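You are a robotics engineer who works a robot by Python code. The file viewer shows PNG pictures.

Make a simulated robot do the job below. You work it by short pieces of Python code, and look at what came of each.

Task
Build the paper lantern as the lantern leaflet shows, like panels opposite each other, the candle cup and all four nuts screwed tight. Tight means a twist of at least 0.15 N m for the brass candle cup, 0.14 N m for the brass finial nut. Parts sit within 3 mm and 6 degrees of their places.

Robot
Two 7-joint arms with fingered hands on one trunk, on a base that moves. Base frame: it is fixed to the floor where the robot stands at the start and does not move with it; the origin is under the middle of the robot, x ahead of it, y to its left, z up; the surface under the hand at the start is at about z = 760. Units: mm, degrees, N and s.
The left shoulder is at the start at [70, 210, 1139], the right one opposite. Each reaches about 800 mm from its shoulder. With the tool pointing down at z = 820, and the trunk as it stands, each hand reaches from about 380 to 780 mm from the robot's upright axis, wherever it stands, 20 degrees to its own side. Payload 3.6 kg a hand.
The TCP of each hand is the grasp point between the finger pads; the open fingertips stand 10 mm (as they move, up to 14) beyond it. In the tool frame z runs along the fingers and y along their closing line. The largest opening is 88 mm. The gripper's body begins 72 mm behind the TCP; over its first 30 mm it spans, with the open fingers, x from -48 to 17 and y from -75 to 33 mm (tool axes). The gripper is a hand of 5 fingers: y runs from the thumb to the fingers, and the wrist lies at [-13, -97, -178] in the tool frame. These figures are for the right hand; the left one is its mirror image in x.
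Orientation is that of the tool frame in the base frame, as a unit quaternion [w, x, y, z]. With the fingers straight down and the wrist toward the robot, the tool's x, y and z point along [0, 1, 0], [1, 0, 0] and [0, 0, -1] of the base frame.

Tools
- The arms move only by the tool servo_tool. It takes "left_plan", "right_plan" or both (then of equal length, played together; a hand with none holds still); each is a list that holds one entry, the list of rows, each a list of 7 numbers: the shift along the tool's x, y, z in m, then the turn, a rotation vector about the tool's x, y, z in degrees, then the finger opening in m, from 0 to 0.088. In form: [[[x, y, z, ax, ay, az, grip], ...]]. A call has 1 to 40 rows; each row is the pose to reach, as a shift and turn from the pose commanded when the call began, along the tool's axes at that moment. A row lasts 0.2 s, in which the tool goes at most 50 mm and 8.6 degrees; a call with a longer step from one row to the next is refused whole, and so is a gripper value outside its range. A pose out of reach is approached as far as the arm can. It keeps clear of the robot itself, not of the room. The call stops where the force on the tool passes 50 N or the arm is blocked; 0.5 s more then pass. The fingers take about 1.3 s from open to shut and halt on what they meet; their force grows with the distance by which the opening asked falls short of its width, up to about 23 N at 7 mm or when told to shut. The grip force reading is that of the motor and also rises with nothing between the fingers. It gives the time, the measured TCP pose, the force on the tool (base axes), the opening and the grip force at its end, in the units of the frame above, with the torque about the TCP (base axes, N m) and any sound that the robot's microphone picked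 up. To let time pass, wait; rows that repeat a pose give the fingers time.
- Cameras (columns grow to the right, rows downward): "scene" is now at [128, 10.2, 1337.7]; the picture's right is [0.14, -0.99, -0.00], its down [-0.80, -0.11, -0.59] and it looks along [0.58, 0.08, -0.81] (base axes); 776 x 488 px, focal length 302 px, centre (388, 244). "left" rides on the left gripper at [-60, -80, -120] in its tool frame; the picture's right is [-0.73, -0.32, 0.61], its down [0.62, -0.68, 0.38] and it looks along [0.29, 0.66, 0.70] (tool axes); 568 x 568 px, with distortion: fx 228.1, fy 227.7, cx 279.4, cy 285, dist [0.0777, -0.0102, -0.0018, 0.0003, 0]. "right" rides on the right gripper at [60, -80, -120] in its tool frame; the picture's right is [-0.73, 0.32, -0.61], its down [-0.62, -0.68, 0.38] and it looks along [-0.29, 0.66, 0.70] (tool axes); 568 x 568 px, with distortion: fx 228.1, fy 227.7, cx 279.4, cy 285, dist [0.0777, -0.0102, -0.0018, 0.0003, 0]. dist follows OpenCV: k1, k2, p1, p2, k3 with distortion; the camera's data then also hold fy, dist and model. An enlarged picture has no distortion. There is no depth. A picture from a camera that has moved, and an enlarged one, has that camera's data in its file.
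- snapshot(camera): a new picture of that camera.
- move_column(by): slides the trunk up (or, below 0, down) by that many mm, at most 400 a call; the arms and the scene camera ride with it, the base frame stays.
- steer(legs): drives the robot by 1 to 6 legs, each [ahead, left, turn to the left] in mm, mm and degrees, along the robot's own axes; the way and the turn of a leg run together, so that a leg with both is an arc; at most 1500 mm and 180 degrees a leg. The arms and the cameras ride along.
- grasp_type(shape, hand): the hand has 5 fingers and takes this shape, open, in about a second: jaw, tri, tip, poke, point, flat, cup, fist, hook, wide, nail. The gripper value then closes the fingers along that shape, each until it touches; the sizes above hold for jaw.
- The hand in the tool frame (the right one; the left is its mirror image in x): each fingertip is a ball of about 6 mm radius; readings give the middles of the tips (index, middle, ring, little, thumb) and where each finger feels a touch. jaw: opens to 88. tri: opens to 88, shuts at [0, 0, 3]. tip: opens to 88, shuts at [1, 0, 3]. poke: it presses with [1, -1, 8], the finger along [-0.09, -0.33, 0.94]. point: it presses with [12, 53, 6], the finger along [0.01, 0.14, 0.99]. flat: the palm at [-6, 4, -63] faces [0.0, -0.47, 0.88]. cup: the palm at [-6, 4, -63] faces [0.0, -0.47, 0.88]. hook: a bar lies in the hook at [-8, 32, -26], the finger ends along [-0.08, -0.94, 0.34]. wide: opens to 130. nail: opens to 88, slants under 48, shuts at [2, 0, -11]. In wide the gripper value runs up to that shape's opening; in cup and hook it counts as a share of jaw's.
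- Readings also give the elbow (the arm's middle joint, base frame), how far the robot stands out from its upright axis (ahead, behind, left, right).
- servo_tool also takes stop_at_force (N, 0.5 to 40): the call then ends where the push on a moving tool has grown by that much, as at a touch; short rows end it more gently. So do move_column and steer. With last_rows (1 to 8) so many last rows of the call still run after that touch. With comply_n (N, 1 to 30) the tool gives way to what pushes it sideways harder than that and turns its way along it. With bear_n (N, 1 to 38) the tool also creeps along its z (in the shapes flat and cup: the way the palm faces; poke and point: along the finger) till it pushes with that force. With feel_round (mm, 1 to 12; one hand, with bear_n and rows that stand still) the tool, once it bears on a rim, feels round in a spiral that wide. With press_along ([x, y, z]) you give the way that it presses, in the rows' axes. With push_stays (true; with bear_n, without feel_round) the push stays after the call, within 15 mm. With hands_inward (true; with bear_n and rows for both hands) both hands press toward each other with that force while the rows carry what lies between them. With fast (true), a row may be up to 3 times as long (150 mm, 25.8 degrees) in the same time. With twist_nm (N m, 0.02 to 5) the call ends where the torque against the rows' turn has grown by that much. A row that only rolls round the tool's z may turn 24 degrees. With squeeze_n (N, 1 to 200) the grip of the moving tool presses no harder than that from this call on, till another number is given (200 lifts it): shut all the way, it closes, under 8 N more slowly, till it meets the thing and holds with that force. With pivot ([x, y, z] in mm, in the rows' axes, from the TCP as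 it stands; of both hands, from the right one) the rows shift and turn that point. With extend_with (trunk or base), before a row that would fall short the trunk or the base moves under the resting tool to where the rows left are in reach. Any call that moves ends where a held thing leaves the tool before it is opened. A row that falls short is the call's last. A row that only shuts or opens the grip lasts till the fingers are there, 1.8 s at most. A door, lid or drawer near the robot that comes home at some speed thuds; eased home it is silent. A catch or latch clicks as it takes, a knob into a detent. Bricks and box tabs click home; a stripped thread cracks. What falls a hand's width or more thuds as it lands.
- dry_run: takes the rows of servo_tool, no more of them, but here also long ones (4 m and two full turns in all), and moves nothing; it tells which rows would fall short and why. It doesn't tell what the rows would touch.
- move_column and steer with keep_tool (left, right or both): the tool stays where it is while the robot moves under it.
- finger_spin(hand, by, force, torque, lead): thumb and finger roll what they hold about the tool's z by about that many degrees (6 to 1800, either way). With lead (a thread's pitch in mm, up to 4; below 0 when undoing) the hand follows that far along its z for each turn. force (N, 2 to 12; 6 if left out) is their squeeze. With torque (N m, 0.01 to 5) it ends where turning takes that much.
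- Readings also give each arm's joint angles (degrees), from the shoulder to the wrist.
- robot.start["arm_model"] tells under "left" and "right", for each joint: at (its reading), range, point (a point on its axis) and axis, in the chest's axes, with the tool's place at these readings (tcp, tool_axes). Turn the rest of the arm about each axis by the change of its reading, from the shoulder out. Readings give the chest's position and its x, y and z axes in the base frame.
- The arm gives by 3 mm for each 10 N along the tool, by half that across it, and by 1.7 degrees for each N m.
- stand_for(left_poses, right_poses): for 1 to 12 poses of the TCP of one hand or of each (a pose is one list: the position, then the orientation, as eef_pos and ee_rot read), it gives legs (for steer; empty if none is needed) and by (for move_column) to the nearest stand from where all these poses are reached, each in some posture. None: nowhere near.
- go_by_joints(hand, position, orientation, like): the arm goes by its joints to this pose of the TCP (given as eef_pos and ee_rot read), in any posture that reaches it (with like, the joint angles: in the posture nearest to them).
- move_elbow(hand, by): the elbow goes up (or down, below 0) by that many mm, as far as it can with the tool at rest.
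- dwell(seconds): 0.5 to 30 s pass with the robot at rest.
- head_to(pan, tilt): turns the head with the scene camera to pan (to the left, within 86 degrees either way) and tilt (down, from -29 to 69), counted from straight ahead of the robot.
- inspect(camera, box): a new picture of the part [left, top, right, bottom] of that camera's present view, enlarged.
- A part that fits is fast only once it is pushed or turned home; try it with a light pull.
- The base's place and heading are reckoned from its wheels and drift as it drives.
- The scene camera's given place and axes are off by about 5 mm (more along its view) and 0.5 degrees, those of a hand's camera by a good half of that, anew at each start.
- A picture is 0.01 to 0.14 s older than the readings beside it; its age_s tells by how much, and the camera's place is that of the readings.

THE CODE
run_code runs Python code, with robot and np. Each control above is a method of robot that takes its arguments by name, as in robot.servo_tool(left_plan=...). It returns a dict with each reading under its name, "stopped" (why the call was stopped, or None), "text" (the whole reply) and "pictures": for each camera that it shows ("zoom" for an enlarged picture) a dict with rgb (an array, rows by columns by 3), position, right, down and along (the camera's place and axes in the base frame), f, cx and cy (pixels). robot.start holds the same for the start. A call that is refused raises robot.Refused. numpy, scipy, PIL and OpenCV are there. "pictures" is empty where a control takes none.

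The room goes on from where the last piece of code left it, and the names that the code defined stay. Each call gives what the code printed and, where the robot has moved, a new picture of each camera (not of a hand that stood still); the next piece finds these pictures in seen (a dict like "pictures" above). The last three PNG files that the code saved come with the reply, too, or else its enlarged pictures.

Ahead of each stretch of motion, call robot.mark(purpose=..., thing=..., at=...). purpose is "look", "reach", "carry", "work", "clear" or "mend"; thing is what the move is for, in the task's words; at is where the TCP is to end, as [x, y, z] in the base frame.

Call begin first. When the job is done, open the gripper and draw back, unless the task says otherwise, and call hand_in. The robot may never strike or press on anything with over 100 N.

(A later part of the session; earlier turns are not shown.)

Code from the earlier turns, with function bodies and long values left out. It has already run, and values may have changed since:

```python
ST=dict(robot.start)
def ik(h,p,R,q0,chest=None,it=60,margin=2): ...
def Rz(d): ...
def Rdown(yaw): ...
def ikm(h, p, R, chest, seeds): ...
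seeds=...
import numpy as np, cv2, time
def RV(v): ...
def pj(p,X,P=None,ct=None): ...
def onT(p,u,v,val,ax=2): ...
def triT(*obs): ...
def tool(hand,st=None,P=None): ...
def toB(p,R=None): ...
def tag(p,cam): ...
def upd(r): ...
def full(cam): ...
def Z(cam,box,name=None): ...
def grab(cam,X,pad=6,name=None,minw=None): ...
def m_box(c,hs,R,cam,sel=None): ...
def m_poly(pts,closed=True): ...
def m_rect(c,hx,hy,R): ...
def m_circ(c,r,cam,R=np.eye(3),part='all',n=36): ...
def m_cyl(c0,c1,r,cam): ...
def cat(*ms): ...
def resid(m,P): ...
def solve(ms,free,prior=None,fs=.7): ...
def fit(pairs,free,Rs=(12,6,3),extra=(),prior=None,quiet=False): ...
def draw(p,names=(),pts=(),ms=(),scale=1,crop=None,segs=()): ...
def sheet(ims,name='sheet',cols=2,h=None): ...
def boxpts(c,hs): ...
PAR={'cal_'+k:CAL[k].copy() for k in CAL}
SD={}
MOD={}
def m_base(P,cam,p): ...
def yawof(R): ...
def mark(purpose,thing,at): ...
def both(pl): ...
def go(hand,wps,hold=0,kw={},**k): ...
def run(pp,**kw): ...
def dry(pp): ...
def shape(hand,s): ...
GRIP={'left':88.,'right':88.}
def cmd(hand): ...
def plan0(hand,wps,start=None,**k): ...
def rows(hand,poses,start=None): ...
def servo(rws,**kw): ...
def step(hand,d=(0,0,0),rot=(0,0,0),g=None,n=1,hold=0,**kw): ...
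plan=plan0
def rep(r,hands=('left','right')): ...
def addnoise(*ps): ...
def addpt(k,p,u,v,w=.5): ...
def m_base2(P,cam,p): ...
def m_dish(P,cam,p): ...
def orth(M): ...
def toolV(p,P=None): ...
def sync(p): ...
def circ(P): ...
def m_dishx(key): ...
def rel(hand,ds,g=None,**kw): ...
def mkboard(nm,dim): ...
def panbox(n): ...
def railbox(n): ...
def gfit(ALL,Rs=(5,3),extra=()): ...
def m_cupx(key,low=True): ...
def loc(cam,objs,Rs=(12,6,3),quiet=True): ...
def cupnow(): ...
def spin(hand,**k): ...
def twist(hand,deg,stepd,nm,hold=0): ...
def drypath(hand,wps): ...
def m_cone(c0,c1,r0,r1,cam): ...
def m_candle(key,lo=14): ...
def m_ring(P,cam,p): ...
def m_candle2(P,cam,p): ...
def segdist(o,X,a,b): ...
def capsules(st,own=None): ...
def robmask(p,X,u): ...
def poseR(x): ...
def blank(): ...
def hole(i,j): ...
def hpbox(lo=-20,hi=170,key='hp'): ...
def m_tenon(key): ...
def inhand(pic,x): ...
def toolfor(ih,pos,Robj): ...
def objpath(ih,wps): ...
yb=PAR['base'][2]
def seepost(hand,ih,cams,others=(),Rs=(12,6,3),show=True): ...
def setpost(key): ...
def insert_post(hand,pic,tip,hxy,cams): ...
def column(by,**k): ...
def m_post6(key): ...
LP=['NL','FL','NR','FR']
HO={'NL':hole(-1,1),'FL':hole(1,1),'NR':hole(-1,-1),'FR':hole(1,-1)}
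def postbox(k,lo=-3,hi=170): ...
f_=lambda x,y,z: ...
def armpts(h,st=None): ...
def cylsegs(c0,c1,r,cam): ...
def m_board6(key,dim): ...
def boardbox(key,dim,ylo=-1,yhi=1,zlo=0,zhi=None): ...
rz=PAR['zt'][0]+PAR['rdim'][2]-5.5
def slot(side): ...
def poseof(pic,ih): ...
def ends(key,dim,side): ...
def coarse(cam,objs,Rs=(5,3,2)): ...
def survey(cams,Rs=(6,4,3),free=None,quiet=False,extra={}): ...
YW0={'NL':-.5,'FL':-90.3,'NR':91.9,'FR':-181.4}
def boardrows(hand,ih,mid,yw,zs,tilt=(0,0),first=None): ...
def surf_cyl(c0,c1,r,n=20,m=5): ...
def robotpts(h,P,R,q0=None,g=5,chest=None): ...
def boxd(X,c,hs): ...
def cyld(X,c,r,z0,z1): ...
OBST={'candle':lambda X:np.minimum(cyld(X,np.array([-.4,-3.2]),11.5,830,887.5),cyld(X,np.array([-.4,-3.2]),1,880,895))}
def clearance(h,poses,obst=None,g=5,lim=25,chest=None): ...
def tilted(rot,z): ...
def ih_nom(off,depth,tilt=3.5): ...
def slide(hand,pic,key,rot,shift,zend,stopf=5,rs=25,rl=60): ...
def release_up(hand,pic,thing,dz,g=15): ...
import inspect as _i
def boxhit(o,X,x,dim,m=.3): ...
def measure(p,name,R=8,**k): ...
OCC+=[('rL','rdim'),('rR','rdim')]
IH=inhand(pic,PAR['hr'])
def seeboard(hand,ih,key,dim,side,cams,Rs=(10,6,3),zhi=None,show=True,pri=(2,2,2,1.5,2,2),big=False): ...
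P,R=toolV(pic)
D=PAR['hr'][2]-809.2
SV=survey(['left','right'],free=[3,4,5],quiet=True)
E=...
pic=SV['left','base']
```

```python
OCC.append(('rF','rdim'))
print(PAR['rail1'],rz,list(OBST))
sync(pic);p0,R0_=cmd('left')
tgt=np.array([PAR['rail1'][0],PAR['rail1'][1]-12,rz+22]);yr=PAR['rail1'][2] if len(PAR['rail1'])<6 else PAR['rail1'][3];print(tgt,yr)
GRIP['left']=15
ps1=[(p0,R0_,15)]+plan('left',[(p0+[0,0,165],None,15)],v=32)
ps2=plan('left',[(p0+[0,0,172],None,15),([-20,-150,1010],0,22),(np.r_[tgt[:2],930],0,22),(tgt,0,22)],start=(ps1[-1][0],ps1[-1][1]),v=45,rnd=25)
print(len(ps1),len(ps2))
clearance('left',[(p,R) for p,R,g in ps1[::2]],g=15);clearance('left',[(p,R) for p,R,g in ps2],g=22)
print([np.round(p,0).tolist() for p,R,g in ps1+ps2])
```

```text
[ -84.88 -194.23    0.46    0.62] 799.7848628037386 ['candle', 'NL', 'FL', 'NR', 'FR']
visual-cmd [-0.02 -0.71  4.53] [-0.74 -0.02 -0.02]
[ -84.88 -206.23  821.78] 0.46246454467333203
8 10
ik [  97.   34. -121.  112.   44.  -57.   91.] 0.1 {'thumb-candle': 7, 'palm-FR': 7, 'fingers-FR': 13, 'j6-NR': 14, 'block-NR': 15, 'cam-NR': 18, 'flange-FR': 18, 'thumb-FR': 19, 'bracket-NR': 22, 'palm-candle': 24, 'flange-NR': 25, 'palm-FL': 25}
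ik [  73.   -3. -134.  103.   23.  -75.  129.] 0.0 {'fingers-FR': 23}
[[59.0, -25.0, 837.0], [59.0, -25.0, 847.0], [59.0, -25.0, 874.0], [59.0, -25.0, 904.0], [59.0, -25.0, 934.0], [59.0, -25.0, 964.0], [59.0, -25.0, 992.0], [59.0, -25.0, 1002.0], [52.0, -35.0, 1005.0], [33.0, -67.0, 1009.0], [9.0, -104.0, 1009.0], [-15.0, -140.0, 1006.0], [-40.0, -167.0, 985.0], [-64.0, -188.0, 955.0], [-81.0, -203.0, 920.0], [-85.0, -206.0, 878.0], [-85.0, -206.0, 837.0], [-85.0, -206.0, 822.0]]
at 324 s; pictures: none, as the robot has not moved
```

```python
print(dry({'left':ps1+ps2}))
mark('clear','far rail',p0+[0,0,165])
r=run({'left':ps1[:-1]})
mark('reach','near rail',np.r_[tgt[:2],rz])
ps2=plan('left',[(p0+[0,0,175],None,15),([-20,-150,1010],0,22),(np.r_[tgt[:2],930],0,22),(tgt,0,22)],v=45,rnd=25)
r=run({'left':ps2})
```

```text
dry: every row is in reach
left fingertips at the last pose, as now bent (base frame): [[450.0, -234.0, 816.0], [446.0, -221.0, 816.0], [432.0, -211.0, 874.0], [428.0, -202.0, 878.0], [436.0, -232.0, 816.0]]
{'stopped': None, 'text': 'every row is in reach\nleft fingertips at the last pose, as now bent (base frame): [[450.0, -234.0, 816.0], [446.0, -221.0, 816.0], [432.0, -211.0, 874.0], [428.0, -202.0, 878.0], [436.0, -232.0, 816.0]]', 'every row is in reach': '', 'left fingertips at the last pose, as now bent (base frame)': [[450.0, -234.0, 816.0], [446.0, -221.0, 816.0], [432.0, -211.0, 874.0], [428.0, -202.0, 878.0], [436.0, -232.0, 816.0]], 'pictures': {}}
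t 327.4 stopped: None
  > left joints allow a turn about the tool's z of: [40.0, -100.0]
  left T [ 57.16 -24.87 989.  ] yaw 1.9 z [-0.015, 0.021, -1.0] F [ 0.75 -0.58  0.2 ] M [-0.02  0.02  0.01] w 13.1 gf 0.0 q [96.8, 33.8, -121.2, 112.6, 42.7, -57.9, 91.5] chest z 1287.7
   read-cmd [-1.62  0.24 -2.88 -0.06  0.07 -0.03]
t 330.3 stopped: None
  > left joints allow a turn about the tool's z of: [210.0, -50.0]
  left T [ -87.26 -206.07  819.8 ] yaw -0.0 z [-0.002, 0.003, -1.0] F [0.04 0.41 0.  ] M [-0.01 -0.02 -0.02] w 19.9 gf 0.0 q [69.9, -0.6, -131.3, 103.6, 20.9, -76.8, 125.2] chest z 1287.0
   read-cmd [-2.38  0.15 -1.98  0.19  0.13 -0.03]
at 330 s; pictures: scene, left
```

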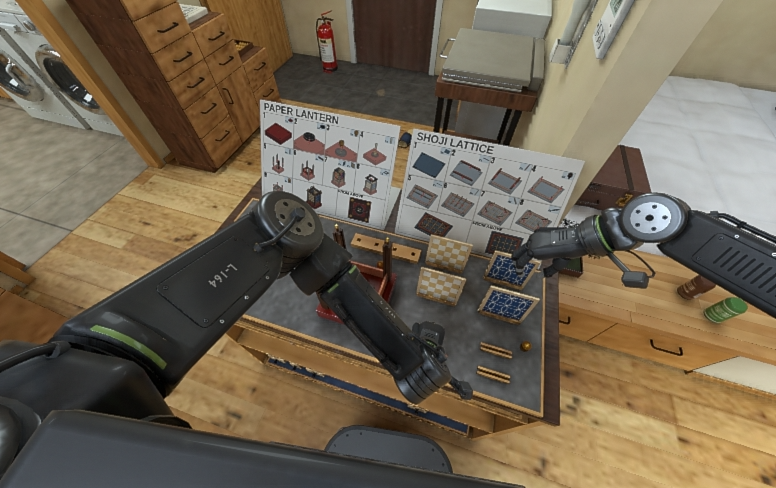

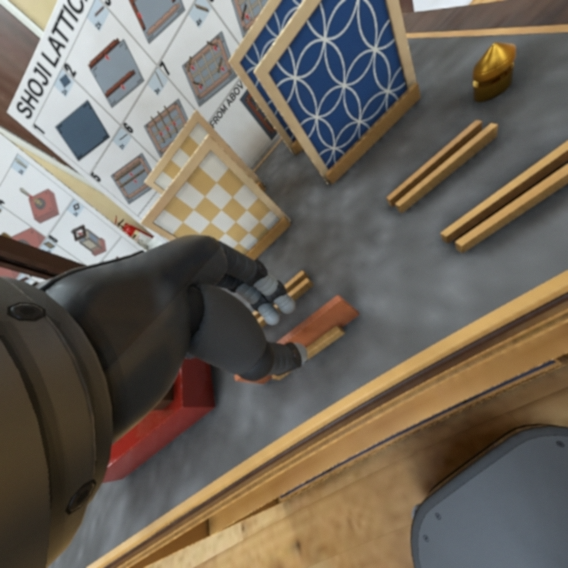

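```python
L=loc('left',['rail1','pan1','pan3'],Rs=(12,6,3))
pic=L['rail1'];print(toolV(pic)[0],cmd('left')[0])
NUTa=grab('left',boxpts([1,-410,785],[14,14,18]),pad=6)
sheet([draw(L[k],[k]) for k in L]+[draw(NUTa)],'s1',h=520)
```

```text
loc left [ 0.66  0.3  -1.    0.1   0.14  0.12] +- [0.16 0.19 0.17 0.06 0.04 0.02] med 0.21 inl 0.86
[ -86.02 -206.82  819.33] [ -84.88 -206.23  821.78]
at 330 s; pictures: s1.png
```

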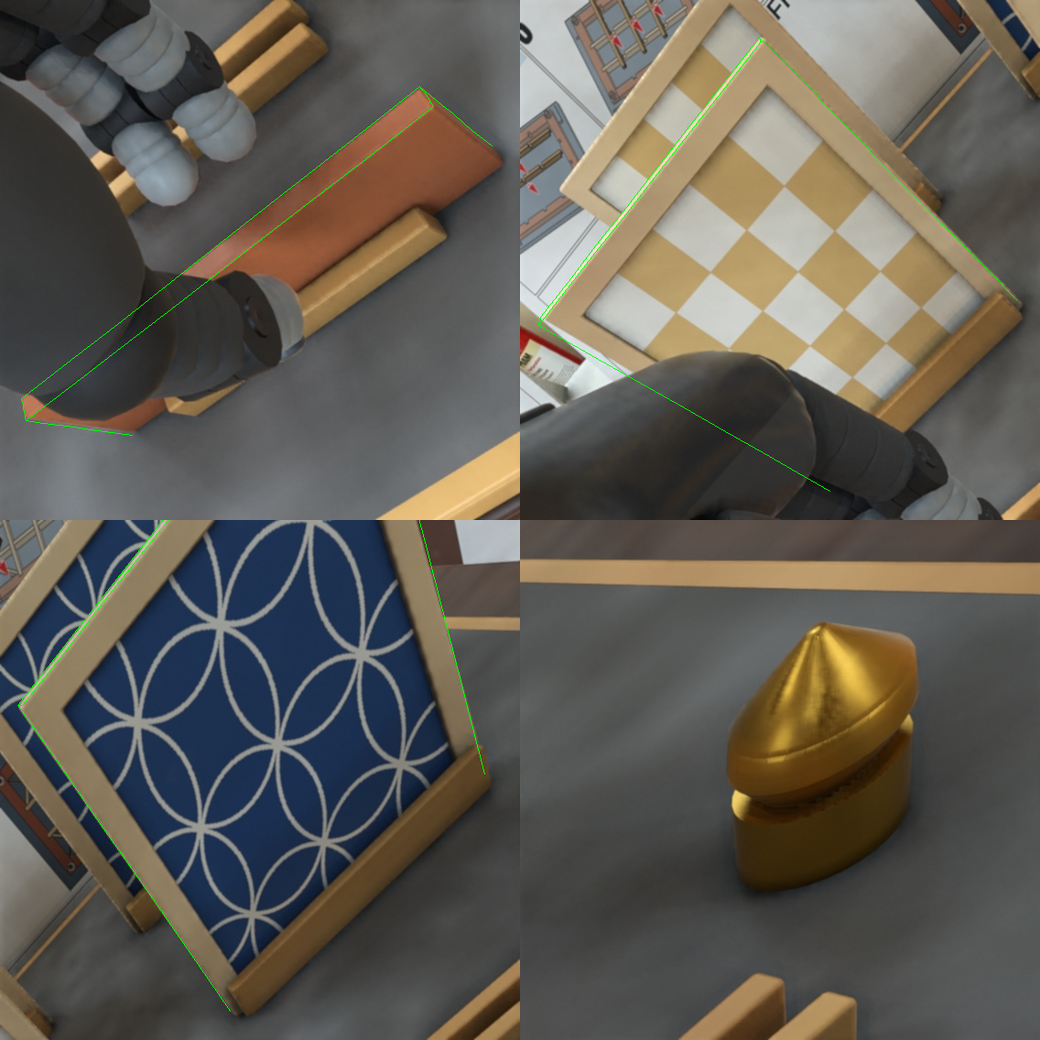

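```python
sync(pic);g=np.array([PAR['rail1'][0]+.3,PAR['rail1'][1]-12,rz]);Rg=Rdown(.5)
r=run({'left':[(g+[0,0,14],Rg,22),(g+[0,0,4],Rg,22),(g,Rg,22),(g,Rg,22),(g,Rg,0),(g,Rg,0),(g,Rg,0)]},squeeze_n=10)
```

```text
visual-cmd [-1.13 -0.6  -2.45] [ 0.21  0.26 -0.19]
t 333.3 stopped: None
  > left_mean force: [0.11, 0.13, 0.05]
  > left_touch: [[-7.4, 3.3, 4.5], [6.8, 2.9, 2.6], -, -, [-0.5, -1.5, 2.4]]
  > right_mean force: [0.13, 0.05, -0.03]
  > left joints allow a turn about the tool's z of: [190.0, -50.0]
  left T [ -84.18 -205.46  800.7 ] yaw 0.8 z [0.003, -0.0, -1.0] F [ 0.19 -0.07  0.5 ] M [-0.01 -0.02  0.01] w 0.0 gf 9.8 q [64.1, 1.6, -128.7, 99.7, 16.5, -76.8, 121.9] chest z 1286.3
   read-cmd [ 0.4   0.77  0.92 -0.03 -0.16  0.3 ]
at 333 s; pictures: scene, left
```

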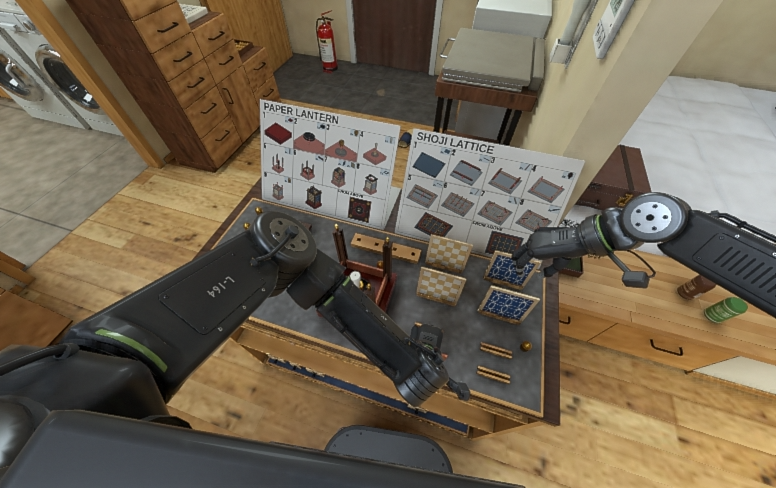

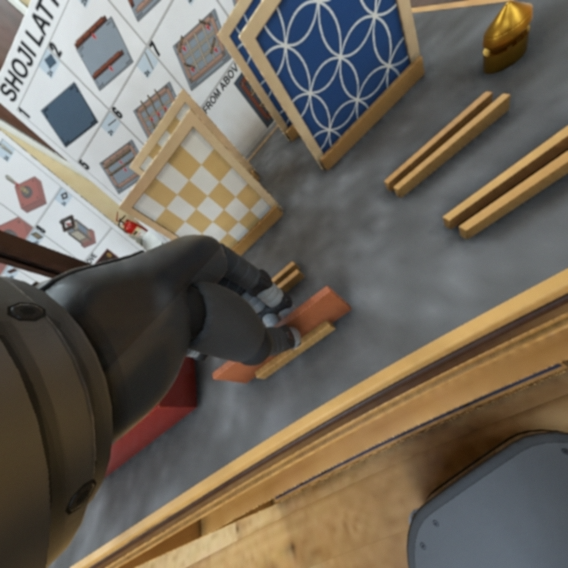

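```python
NUTb=grab('left',boxpts([1,-410,785],[14,14,18]),pad=6)
IH=ih_nom(12,28.2,3.5);p0,R0_=cmd('left');GRIP['left']=0
m_=slot('near')
wp=[(p0+[0,0,120],R0_,None)]+objpath(IH,[([-82,-150,985],yb),([m_[0]-6,m_[1]-10,998],yb),(np.r_[m_[:2],990],yb)])
ps=[(p0+[0,0,3],R0_,0),(p0+[0,0,9],R0_,0),(p0+[0,0,20],R0_,0)]
ps+=plan('left',wp,start=(ps[-1][0],R0_),v=40,rnd=25)
print([np.round(p,0).tolist() for p,R,g in ps]);clearance('left',[(p,R) for p,R,g in ps],g=5);_=dry({'left':ps})
mark('carry','near rail',np.r_[m_[0],m_[1]-12,838])
r=run({'left':ps})
```

```text
[[-85.0, -206.0, 803.0], [-85.0, -206.0, 809.0], [-85.0, -206.0, 820.0], [-85.0, -206.0, 832.0], [-85.0, -206.0, 867.0], [-84.0, -205.0, 904.0], [-84.0, -196.0, 939.0], [-82.0, -181.0, 973.0], [-80.0, -161.0, 1002.0], [-77.0, -131.0, 1015.0], [-72.0, -95.0, 1020.0], [-67.0, -58.0, 1023.0], [-60.0, -26.0, 1021.0], [-57.0, -15.0, 1018.0]]
ik [ 115.   38. -141.  141.   27.  -63.  116.] 0.0 {}
dry: every row is in reach
left fingertips at the last pose, as now bent (base frame): [[414.0, -44.0, 1014.0], [410.0, -31.0, 1015.0], [389.0, -23.0, 1068.0], [386.0, -15.0, 1073.0], [400.0, -42.0, 1015.0]]
t 336.8 stopped: None
  > left_touch: [[-7.1, 3.0, 3.8], [7.8, 3.4, 2.7], -, -, [-1.1, -2.7, 2.8]]
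  > left joints allow a turn about the tool's z of: [50.0, -70.0]
  left T [ -56.97  -15.08 1019.  ] yaw 0.5 z [0.06, 0.001, -0.998] F [ 0.02 -0.54 -0.8 ] M [-0.02  0.05 -0.01] w 0.2 gf 10.3 q [112.8, 38.7, -139.4, 141.6, 27.0, -64.7, 115.0] chest z 1287.9
   read-cmd [0.31 0.39 0.67 0.05 0.04 0.15]
at 337 s; pictures: scene, left, 1082_zoom.png
```

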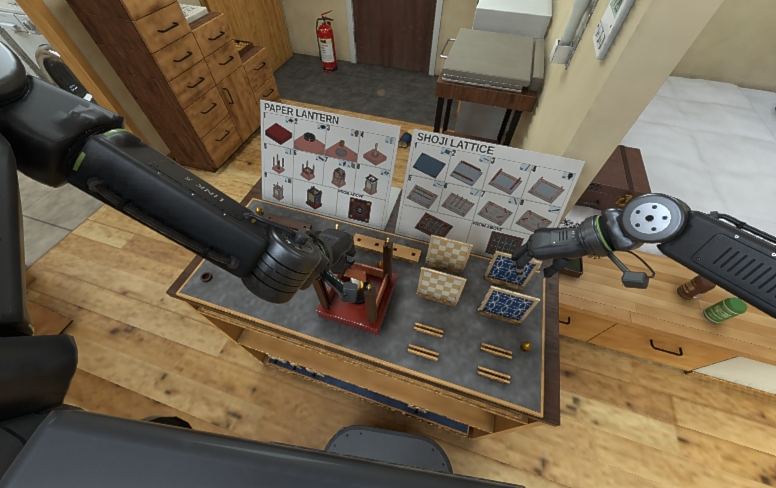

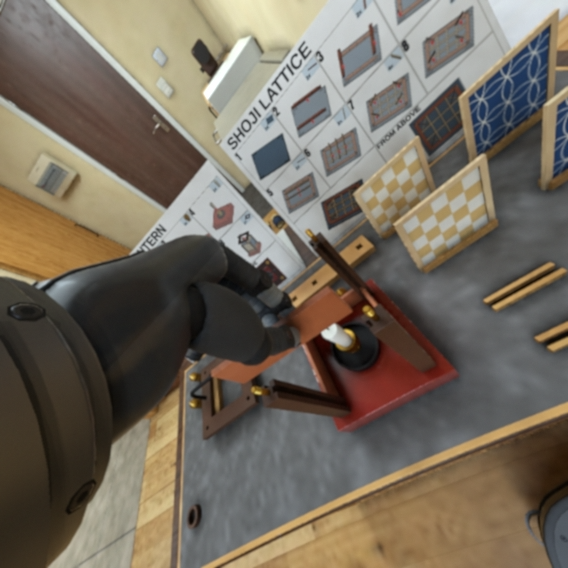

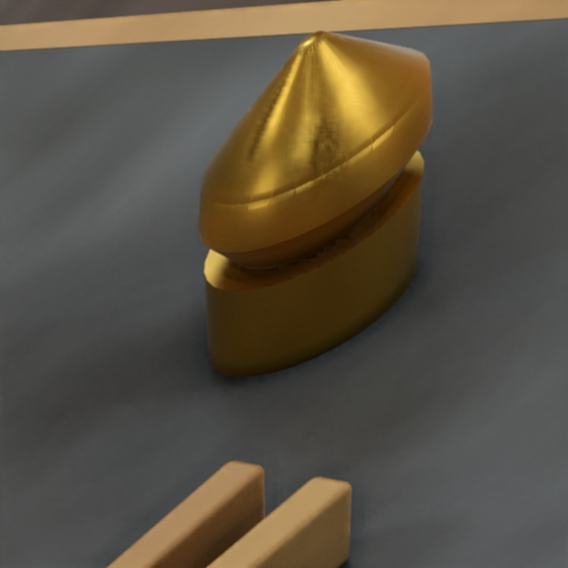

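```python
pic,mid,yw=seeboard('left',IH,'hr','rdim','near',['left','right'],Rs=(16,10,6,3),pri=(3,3,3,3,3,4))
```

```text
loc left [ 0.41 -0.46  0.74  0.01  0.05 -0.02] med 0.18 inl 0.90
loc right [-0.52  0.06  0.07 -0.18 -0.09  0.11] med 0.22 inl 0.92
tilts {'NL': [-0.01, 0.08], 'FL': [0.07, 0.16], 'NR': [0.11, 0.14], 'FR': [0.09, -0.05]}
predicted [-58.26  -2.99 989.76   0.44   0.09  -0.01]
  left board 142 med 0.31;  left fix 976 med 0.19;  right board 170 med 0.23;  right fix 1115 med 0.25;
 noise [array([ 0.16, -0.65,  0.8 , -0.02,  0.1 , -0.03]), array([-0.52, -0.42,  0.27, -0.23, -0.09,  0.11])] tilts {'NL': [-0.04, 0.11], 'FL': [0.09, 0.14], 'NR': [0.11, 0.17], 'FR': [0.07, -0.07]}
  hr [-56.79  -2.42 992.16  -0.94   1.91  -0.54] +- [0.14 0.22 0.09 0.07 0.11 0.09]
  end [-57.64 -54.83 990.4 ] to groove [ -0.25  -1.19 -31.8 ]
  end [-55.94  50.   993.92] to groove [ -2.81  -1.13 -35.32]
at 337 s; pictures: s1.png
```

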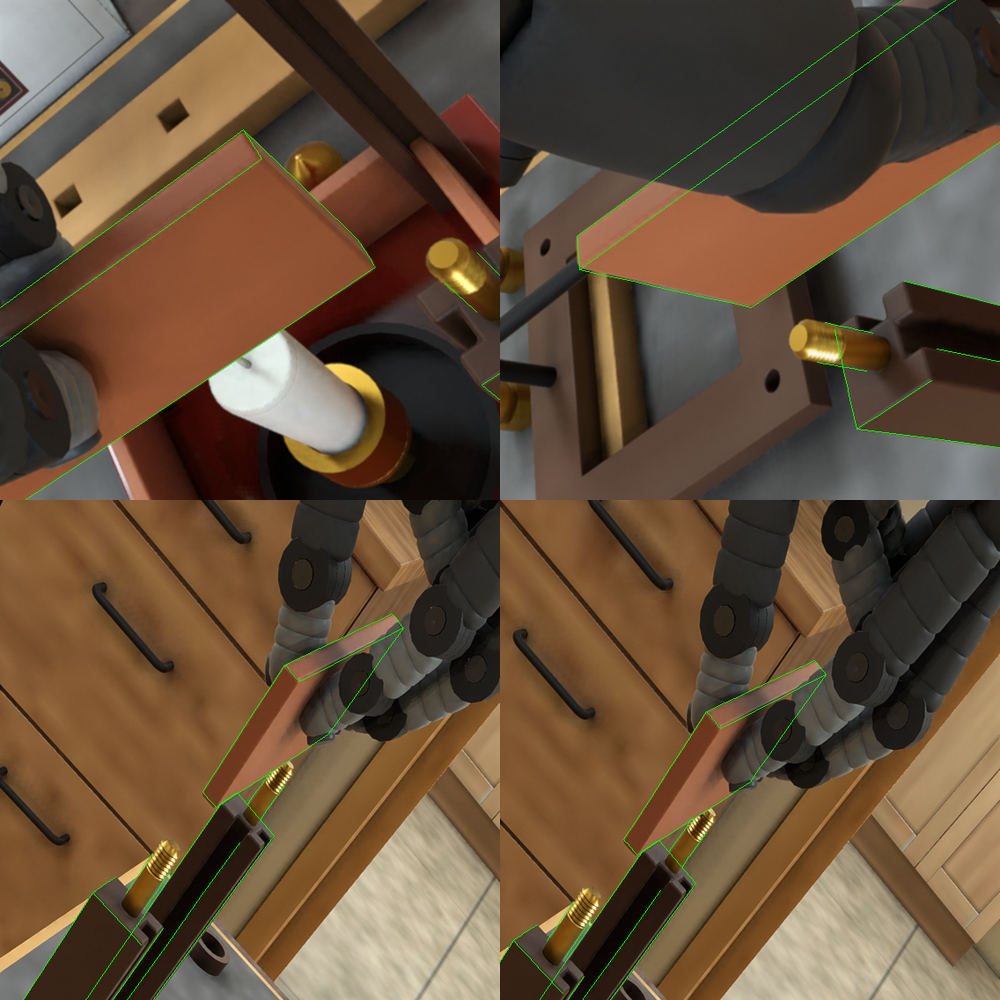

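```python
IH=inhand(pic,PAR['hr']);sync(pic)
r=run({'left':boardrows('left',IH,mid,yw,[989,984,976,968,963.5,962.5])},stop_at_force=3)
pic,mid,yw=seeboard('left',IH,'hr','rdim','near',['left','right'])
```

```text
visual-cmd [ 0.55  0.51 -0.17] [0.06 0.04 0.06]
t 338.8 stopped: None
  > left_touch: [[-7.0, 3.4, 3.4], [8.1, 2.8, 3.2], -, -, [0.2, -1.2, 2.6]]
  > left joints allow a turn about the tool's z of: [50.0, -60.0]
  left T [-60.08 -15.47 989.2 ] yaw 2.2 z [0.053, -0.028, -0.998] F [ 0.09 -0.03  0.4 ] M [-0.02  0.01  0.01] w 0.2 gf 10.2 q [99.4, 44.7, -130.7, 139.5, 23.4, -68.5, 109.0] chest z 1282.3
   read-cmd [-2.34 -0.24  0.29  0.13 -0.06  0.28]
loc left [ 1.07 -0.07 -0.08  0.09 -0.11  0.09] med 0.17 inl 0.89
loc right [-0.82  0.83  0.33 -0.08 -0.05  0.13] med 0.25 inl 0.93
tilts {'NL': [-0.05, 0.05], 'FL': [-0.45, 0.19], 'NR': [0.17, 0.17], 'FR': [0.18, -0.07]}
predicted [-59.11  -3.15 961.06   0.61   0.38  -0.15]
  left board 139 med 0.26;  left fix 880 med 0.22;  right board 147 med 0.28;  right fix 1014 med 0.24;
 noise [array([ 1.34, -0.14, -0.48,  0.11, -0.19,  0.12]), array([-1.28,  0.79,  0.44, -0.08,  0.  ,  0.13])] tilts {'NL': [-0.04, 0.01], 'FL': [-0.49, 0.15], 'NR': [0.24, 0.14], 'FR': [0.26, 0.07]}
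  hr [-58.74  -3.64 960.48  -0.67  -1.34  -0.18] +- [0.13 0.19 0.1  0.07 0.11 0.1 ]
  end [-59.36 -56.07 961.71] to groove [ 1.37 -0.11 -3.11]
  end [-58.12  48.8  959.26] to groove [-0.87 -0.08 -0.66]
at 339 s; pictures: scene, left, s1.png
```

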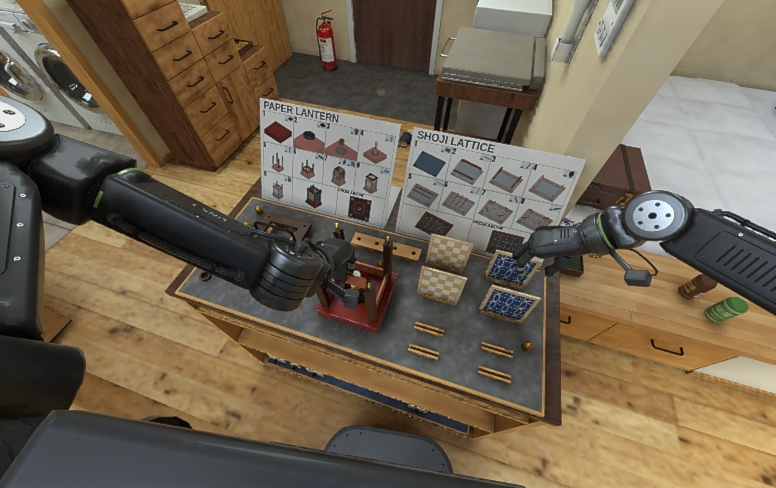

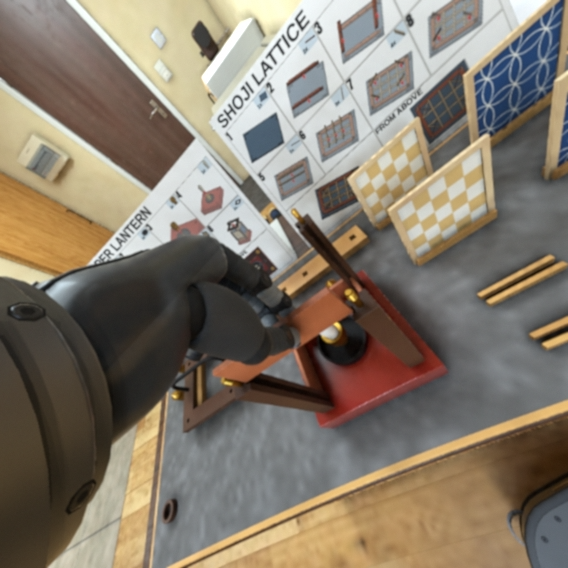

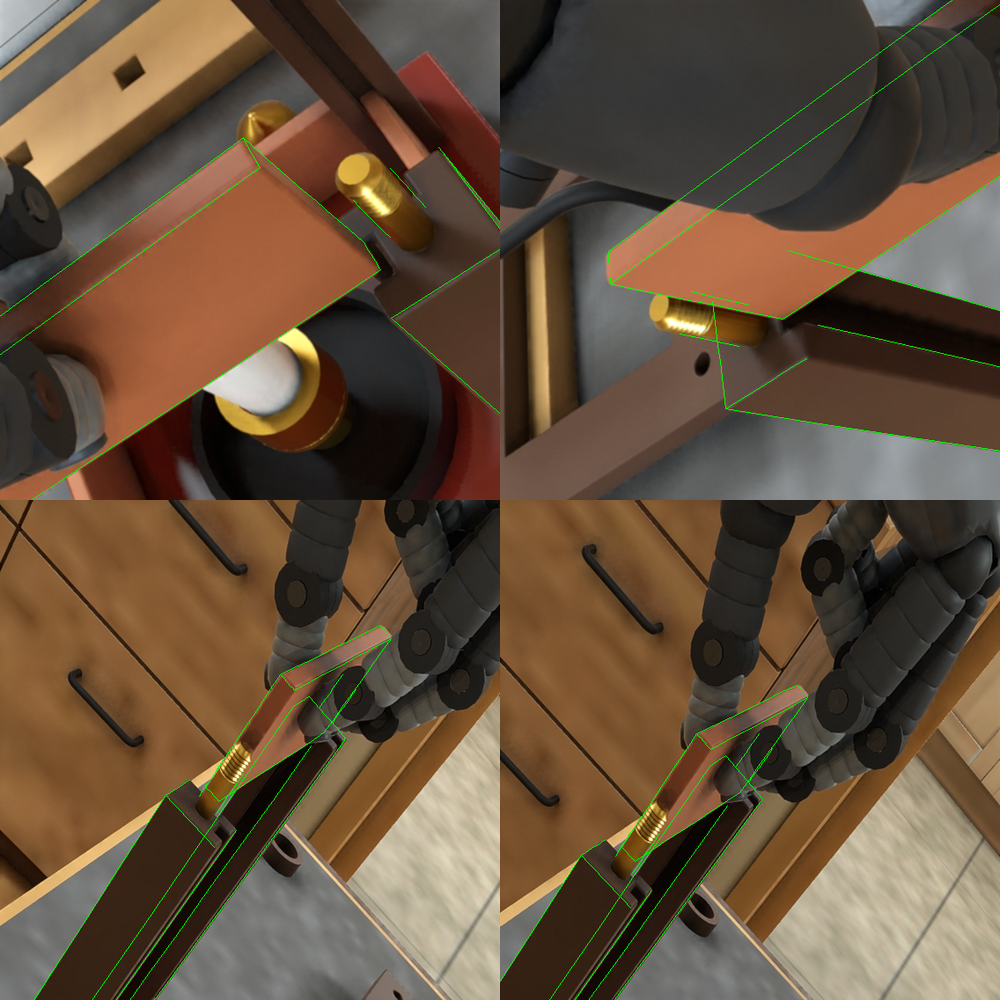

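```python
IH=inhand(pic,PAR['hr']);sync(pic)
r=run({'left':boardrows('left',IH,mid,yw,[961.5,961,959.3,956.5,953,950])},stop_at_force=3)
pic,mid,yw=seeboard('left',IH,'hr','rdim','near',['left','right'])
P,R=toolV(pic);print(P,R[:,2])
D=PAR['hr'][2]-809.2
for a in (0,-2,-4,-6):
    pv=P+R@np.array([0,-1.3,2.7]);ps=[]
    for z in np.linspace(0,D,8):
        Q=RV(np.array([0,a,0.])*np.clip((z-25)/60,0,1));ps.append((pv+Q@(P-pv)+[0,0,-z],Q@R))
    print(a,ps[-1][1][:,2]);clearance('left',ps,g=14)
```

```text
visual-cmd [-1.03  0.02 -1.23] [ 0.45 -0.2   0.14]
t 340.5 stopped: None
  > left_touch: [[-7.0, 3.2, 3.1], [8.3, 3.8, 2.9], -, -, [-0.3, -2.5, 2.9]]
  > left joints allow a turn about the tool's z of: [50.0, -60.0]
  left T [-58.78 -17.2  978.3 ] yaw 3.1 z [0.053, -0.008, -0.999] F [-0.9  -0.74  0.  ] M [-0.02  0.03 -0.02] w 0.2 gf 9.9 q [97.2, 43.0, -130.5, 138.3, 22.2, -70.6, 110.2] chest z 1282.4
   read-cmd [-0.61 -1.26  1.39 -0.54 -0.06 -0.12]
loc left [ 0.7  -0.4  -1.73 -0.03  0.    0.1 ] med 0.24 inl 0.87
loc right [-0.87  0.35  0.06 -0.12 -0.03  0.1 ] med 0.29 inl 0.95
tilts {'NL': [-0.02, 0.02], 'FL': [-0.46, 0.14], 'NR': [0.07, 0.12], 'FR': [0.08, 0.12]}
predicted [-57.95  -3.28 950.61   0.37  -0.42  -0.15]
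  left board 137 med 0.35;  left fix 826 med 0.28;  right board 119 med 0.51;  right fix 1001 med 0.24;
 noise [array([ 0.88, -0.64, -1.72, -0.06, -0.02,  0.14]), array([-0.94,  0.16,  0.17, -0.14, -0.03,  0.12])] tilts {'NL': [0.02, 0.06], 'FL': [-0.29, 0.14], 'NR': [0.12, 0.14], 'FR': [0.14, 0.09]}
  hr [-58.05  -3.61 951.02  -0.02  -0.65  -0.2 ] +- [0.13 0.2  0.11 0.08 0.13 0.11]
  end [-58.07 -56.05 951.62] to groove [ 0.11 -0.06  6.98]
  end [-58.03  48.84 950.43] to groove [-0.85 -0.05  8.18]
[-57.66 -15.46 977.61] [ 0.05 -0.   -1.  ]
0 [ 0.05 -0.   -1.  ]
ik [  76.   35. -134.  117.    3.  -65.  119.] 0.0 {'fingers-candle': 4, 'palm-NL': 12, 'fingers-NL': 14, 'palm-NR': 19, 'fingers-NR': 22}
-2 [ 0.09 -0.   -1.  ]
ik [  75.   35. -135.  117.    0.  -66.  120.] 0.0 {'fingers-candle': 6, 'palm-NL': 12, 'fingers-NL': 13, 'palm-NR': 19, 'fingers-NR': 21}
-4 [ 0.12 -0.   -0.99]
ik [  74.   35. -135.  117.   -3.  -68.  122.] 0.0 {'fingers-candle': 7, 'palm-NL': 12, 'fingers-NL': 12, 'palm-NR': 19, 'fingers-NR': 20}
-6 [ 0.16 -0.   -0.99]
ik [  73.   35. -135.  117.   -6.  -69.  123.] 0.0 {'fingers-candle': 9, 'palm-NL': 12, 'fingers-NL': 12, 'palm-NR': 19, 'fingers-NR': 20}
at 340 s; pictures: scene, left, s1.png
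```

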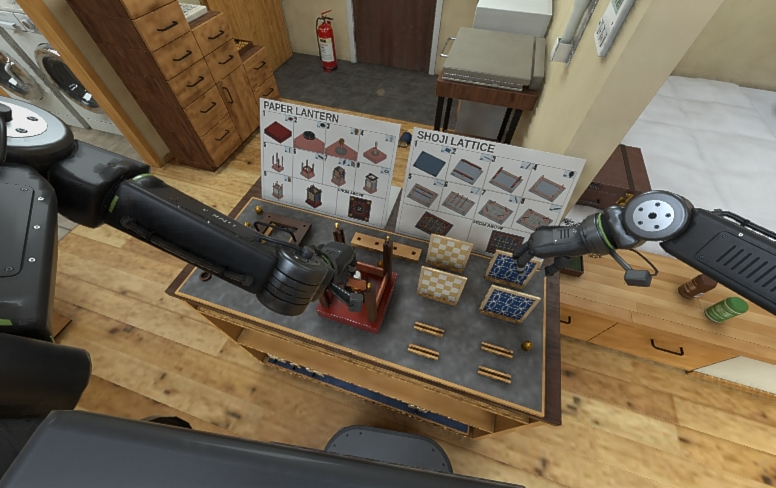

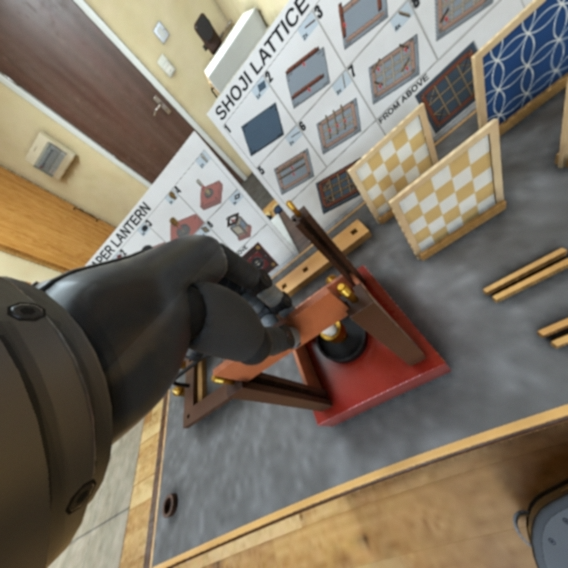

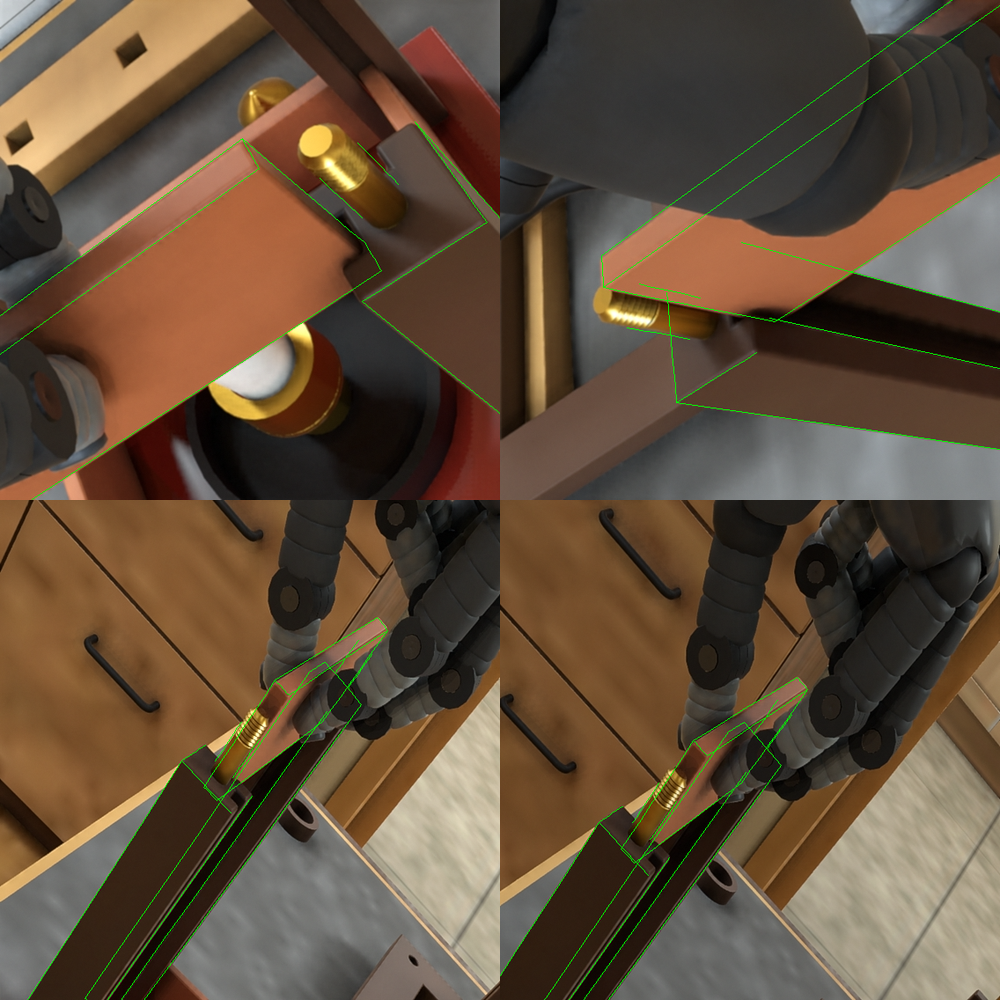

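```python
r=slide('left',pic,'hr',[.6,-5,0],[-.5,0,0],809.2)
PAR['rN']=np.r_[slot('near')[:2],809.2,yb,0,0];MOD['rN']=m_board6('rN','rdim')
SV=survey(['left','right'],free=[3,4,5],quiet=True)
E=[grab('left',boardbox('rN','rdim',-1,-.4),pad=8),grab('left',boardbox('rN','rdim',.4,1),pad=8),grab('right',boardbox('rN','rdim'),pad=15),grab('scene',boardbox('rN','rdim'),pad=15)]
sheet([draw(p,['rN']) for p in E],'s1',h=450)
pic=SV['left','base'];print(toolV(pic))
```

```text
visual-cmd [0.51 0.49 0.69] [-0.37 -0.12 -0.18]
t 347.4 stopped: stopped in row 21 (left hand): the force on the tool changed by as much as was asked; the commanded pose now lies on the row's line, as far along as the tool got
  > left_touch: [[-6.2, 2.2, 3.1], [8.0, 2.4, 1.7], -, -, [-0.7, -2.9, 2.7]]
  > left joints allow a turn about the tool's z of: [300.0, -10.0]
  > stopped in row 21 (left hand): the force on the tool changed by as much as was asked; the commanded pose now lies on the row's line, as far along as the tool got
  left T [-58.94 -15.24 836.6 ] yaw 3.0 z [0.135, -0.001, -0.991] F [-0.45 -0.69  1.2 ] M [-0.03  0.01  0.  ] w 1.9 gf 10.0 q [64.3, 41.3, -122.9, 118.2, -5.8, -68.7, 111.2] chest z 1281.5
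loc left [-0.29  0.09 -1.11 -0.08  0.12 -0.09] med 0.46 inl 0.72
loc right [-1.07  0.22  0.83 -0.12  0.    0.01] med 0.25 inl 0.88
tilts {'NL': [-0.23, -0.52], 'FL': [-0.2, -0.03], 'NR': [0.37, -0.9], 'FR': [0.11, 0.04]}
(array([-59.72, -16.25, 836.57]), array([[-0.06,  0.99,  0.13],
       [ 1.  ,  0.06, -0.  ],
       [-0.01,  0.13, -0.99]]))
at 347 s; pictures: scene, left, s1.png
```

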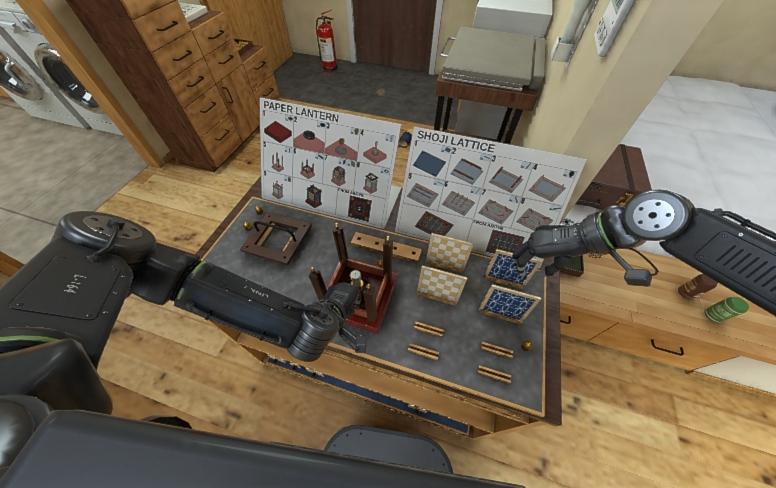

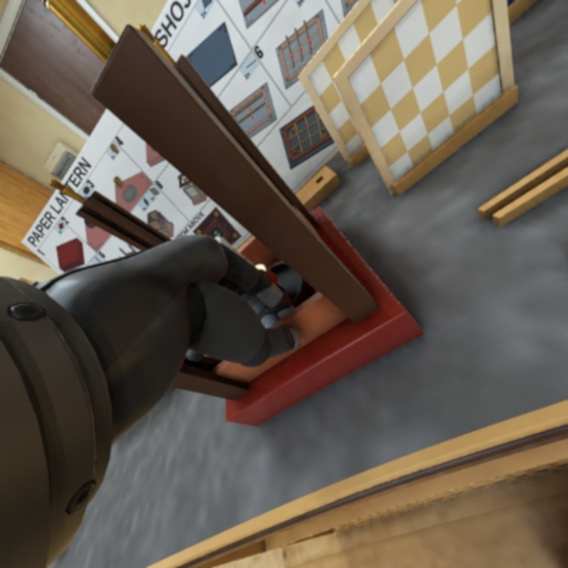

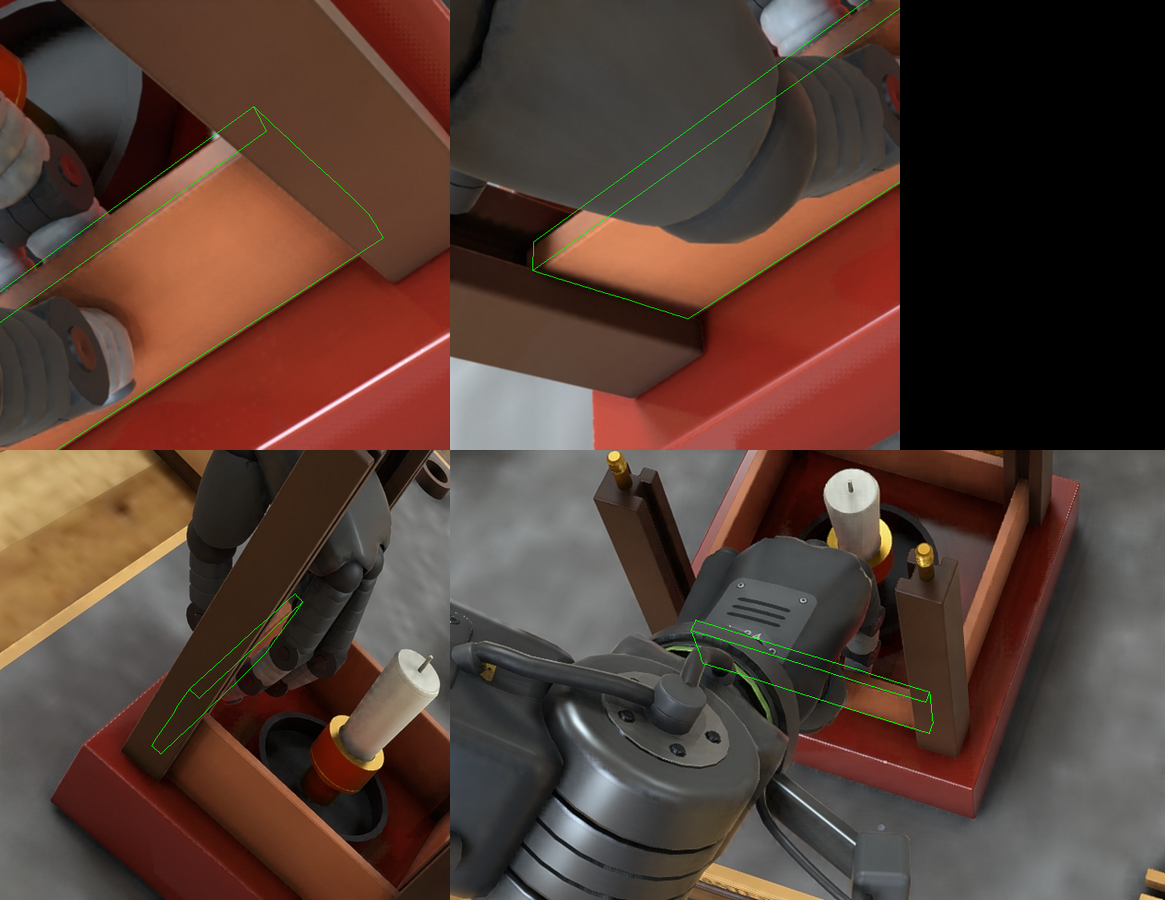

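```python
OCC.append(('rN','rdim'))
print(PAR['ndim'],[PAR['pan%d'%i] for i in range(4)])
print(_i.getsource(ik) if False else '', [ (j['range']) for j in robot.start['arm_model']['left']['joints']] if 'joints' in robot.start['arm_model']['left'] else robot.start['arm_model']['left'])
def pantop(i):
    x=PAR['pan%d'%i];R=Rz(x[2])@RV([0,x[3],0]);return np.r_[x[:2],771.6]+R@[0,0,PAR['ndim'][2]],R
for i in range(4):print(pantop(i)[0])
def chk(h,P,R,dz=0,q0=None):
    pB,RB=toB(np.array(P,float),R);C=np.array(ST['chest axes']).T;ch=np.array(ST['chest position'])+[0,0,dz]
    m,q=ikm(h,C.T@(pB-ch),C.T@RB,[0,0,0],[ST[h+'_joint angles'] if q0 is None else q0]+list(seeds[h]));return m,(None if q is None else q.round(0).tolist())
for dz in(0,60,110):
    print('dz',dz)
    for h,P,y in[('left',[65,-193,885],0),('left',[166,-193,885],0),('left',[65,-193,1100],0),('left',[58,-3,1104],0),('left',[-59,-3,1104],0),('left',[-59,-3,956],0),('right',[67,-353,885],0),('right',[167,-353,885],0),('right',[0,55,1104],90),('right',[0,-61,1104],90),('right',[0,55,956],90)]:
        print('  ',h,P,y,chk(h,P,Rdown(y),dz))
```

```text
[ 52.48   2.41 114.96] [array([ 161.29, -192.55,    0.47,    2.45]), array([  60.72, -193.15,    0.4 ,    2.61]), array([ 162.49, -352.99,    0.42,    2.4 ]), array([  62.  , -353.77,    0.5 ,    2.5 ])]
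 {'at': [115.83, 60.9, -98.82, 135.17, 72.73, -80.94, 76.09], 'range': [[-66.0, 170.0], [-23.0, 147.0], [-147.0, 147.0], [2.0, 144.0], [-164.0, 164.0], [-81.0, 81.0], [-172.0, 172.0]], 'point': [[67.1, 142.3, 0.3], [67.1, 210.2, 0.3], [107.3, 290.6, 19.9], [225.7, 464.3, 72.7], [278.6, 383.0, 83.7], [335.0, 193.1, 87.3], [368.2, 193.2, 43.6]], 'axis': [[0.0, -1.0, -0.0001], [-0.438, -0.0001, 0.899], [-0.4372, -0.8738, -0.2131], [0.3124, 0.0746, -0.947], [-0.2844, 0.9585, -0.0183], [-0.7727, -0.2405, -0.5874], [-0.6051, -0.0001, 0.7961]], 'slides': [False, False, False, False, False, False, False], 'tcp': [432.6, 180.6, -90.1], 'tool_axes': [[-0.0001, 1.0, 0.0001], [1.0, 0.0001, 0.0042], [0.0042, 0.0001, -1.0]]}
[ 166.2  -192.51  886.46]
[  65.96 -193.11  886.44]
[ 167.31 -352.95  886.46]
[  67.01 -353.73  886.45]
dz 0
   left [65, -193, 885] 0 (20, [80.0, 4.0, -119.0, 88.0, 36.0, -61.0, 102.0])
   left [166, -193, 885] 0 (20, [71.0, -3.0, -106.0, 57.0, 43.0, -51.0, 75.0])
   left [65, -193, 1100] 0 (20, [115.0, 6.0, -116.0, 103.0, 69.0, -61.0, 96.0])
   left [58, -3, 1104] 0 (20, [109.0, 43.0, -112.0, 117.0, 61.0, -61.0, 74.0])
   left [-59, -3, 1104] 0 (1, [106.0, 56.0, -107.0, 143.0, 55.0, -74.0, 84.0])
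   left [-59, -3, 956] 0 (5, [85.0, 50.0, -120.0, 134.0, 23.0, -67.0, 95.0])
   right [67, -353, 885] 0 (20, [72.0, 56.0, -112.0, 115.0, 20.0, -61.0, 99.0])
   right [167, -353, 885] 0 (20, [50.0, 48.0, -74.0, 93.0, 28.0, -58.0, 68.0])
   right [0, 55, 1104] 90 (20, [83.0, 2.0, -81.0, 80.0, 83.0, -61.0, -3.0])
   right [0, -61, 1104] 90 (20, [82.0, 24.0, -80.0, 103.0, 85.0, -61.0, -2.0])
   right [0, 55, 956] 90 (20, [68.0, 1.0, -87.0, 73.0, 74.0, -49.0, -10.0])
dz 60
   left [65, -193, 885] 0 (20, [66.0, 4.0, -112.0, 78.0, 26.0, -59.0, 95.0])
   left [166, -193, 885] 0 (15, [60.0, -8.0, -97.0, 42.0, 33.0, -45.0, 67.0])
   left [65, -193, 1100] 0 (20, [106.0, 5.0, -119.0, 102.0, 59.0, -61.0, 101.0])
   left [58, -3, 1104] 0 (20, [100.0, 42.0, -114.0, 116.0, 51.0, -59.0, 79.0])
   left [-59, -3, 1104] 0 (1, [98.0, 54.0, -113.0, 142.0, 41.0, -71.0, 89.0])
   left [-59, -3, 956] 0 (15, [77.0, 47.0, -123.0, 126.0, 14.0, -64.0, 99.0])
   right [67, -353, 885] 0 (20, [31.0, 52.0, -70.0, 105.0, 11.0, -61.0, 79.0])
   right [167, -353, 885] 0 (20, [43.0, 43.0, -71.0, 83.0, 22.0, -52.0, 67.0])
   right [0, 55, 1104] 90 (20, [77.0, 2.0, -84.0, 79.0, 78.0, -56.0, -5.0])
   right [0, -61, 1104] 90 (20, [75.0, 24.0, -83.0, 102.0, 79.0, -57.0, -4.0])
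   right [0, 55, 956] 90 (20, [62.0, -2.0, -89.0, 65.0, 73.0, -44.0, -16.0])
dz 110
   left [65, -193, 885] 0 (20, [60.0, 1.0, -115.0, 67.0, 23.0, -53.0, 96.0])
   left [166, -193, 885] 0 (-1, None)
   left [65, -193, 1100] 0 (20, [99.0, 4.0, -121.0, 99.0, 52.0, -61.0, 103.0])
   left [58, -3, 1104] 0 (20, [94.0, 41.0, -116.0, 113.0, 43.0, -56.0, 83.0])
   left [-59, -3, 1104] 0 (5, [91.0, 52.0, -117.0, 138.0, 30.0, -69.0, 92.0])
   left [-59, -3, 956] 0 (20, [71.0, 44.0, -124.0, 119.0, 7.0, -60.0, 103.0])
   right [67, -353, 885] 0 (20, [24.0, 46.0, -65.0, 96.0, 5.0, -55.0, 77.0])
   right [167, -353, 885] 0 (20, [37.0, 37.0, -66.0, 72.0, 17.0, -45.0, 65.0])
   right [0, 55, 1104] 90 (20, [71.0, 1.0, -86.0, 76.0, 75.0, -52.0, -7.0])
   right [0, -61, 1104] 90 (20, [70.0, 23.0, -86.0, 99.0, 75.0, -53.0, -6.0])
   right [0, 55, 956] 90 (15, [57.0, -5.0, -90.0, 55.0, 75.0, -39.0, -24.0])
at 347 s; pictures: none, as the robot has not moved
```

```python
sync(pic);p0,R0_=cmd('left');GRIP['left']=14
tp,Rp=pantop(1);tgt=tp+[1,0,17]
ps1=[(p0,R0_,14)]+plan('left',[(p0+[0,0,165],None,14)],v=32)
wp2=[(p0+[3,-5,178],None,14),([20,-150,1008],0,22),(np.r_[tgt[:2],960],0,22),(tgt,0,22)]
ps2=plan('left',wp2,start=(ps1[-2][0],ps1[-2][1]),v=45,rnd=25)
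clearance('left',[(p,R) for p,R,g in ps1[::2]],g=14);clearance('left',[(p,R) for p,R,g in ps2],g=22)
print([np.round(p,0).tolist() for p,R,g in ps1+ps2]);_=dry({'left':ps1[:-1]+ps2})
```

```text
visual-cmd [-0.78 -1.   -0.03] [-0.06  0.06  0.25]
ik [  84.   50. -116.  141.   17.  -78.  101.] 0.1 {'fingers-candle': 10, 'fingers-NL': 13, 'palm-NL': 13, 'palm-NR': 19, 'fingers-NR': 19}
ik [  75.    7. -110.   90.   34.  -66.   94.] 0.0 {}
[[-60.0, -16.0, 837.0], [-60.0, -16.0, 847.0], [-60.0, -16.0, 874.0], [-60.0, -16.0, 904.0], [-60.0, -16.0, 934.0], [-60.0, -16.0, 964.0], [-60.0, -16.0, 992.0], [-60.0, -16.0, 1002.0], [-56.0, -22.0, 1000.0], [-42.0, -46.0, 1012.0], [-21.0, -81.0, 1012.0], [-0.0, -116.0, 1009.0], [22.0, -148.0, 1002.0], [45.0, -173.0, 981.0], [62.0, -189.0, 952.0], [67.0, -193.0, 917.0], [67.0, -193.0, 903.0]]
dry: every row is in reach
left fingertips at the last pose, as now bent (base frame): [[590.0, -172.0, 899.0], [586.0, -157.0, 899.0], [572.0, -149.0, 957.0], [568.0, -139.0, 962.0], [576.0, -169.0, 900.0]]
at 347 s; pictures: scene
```

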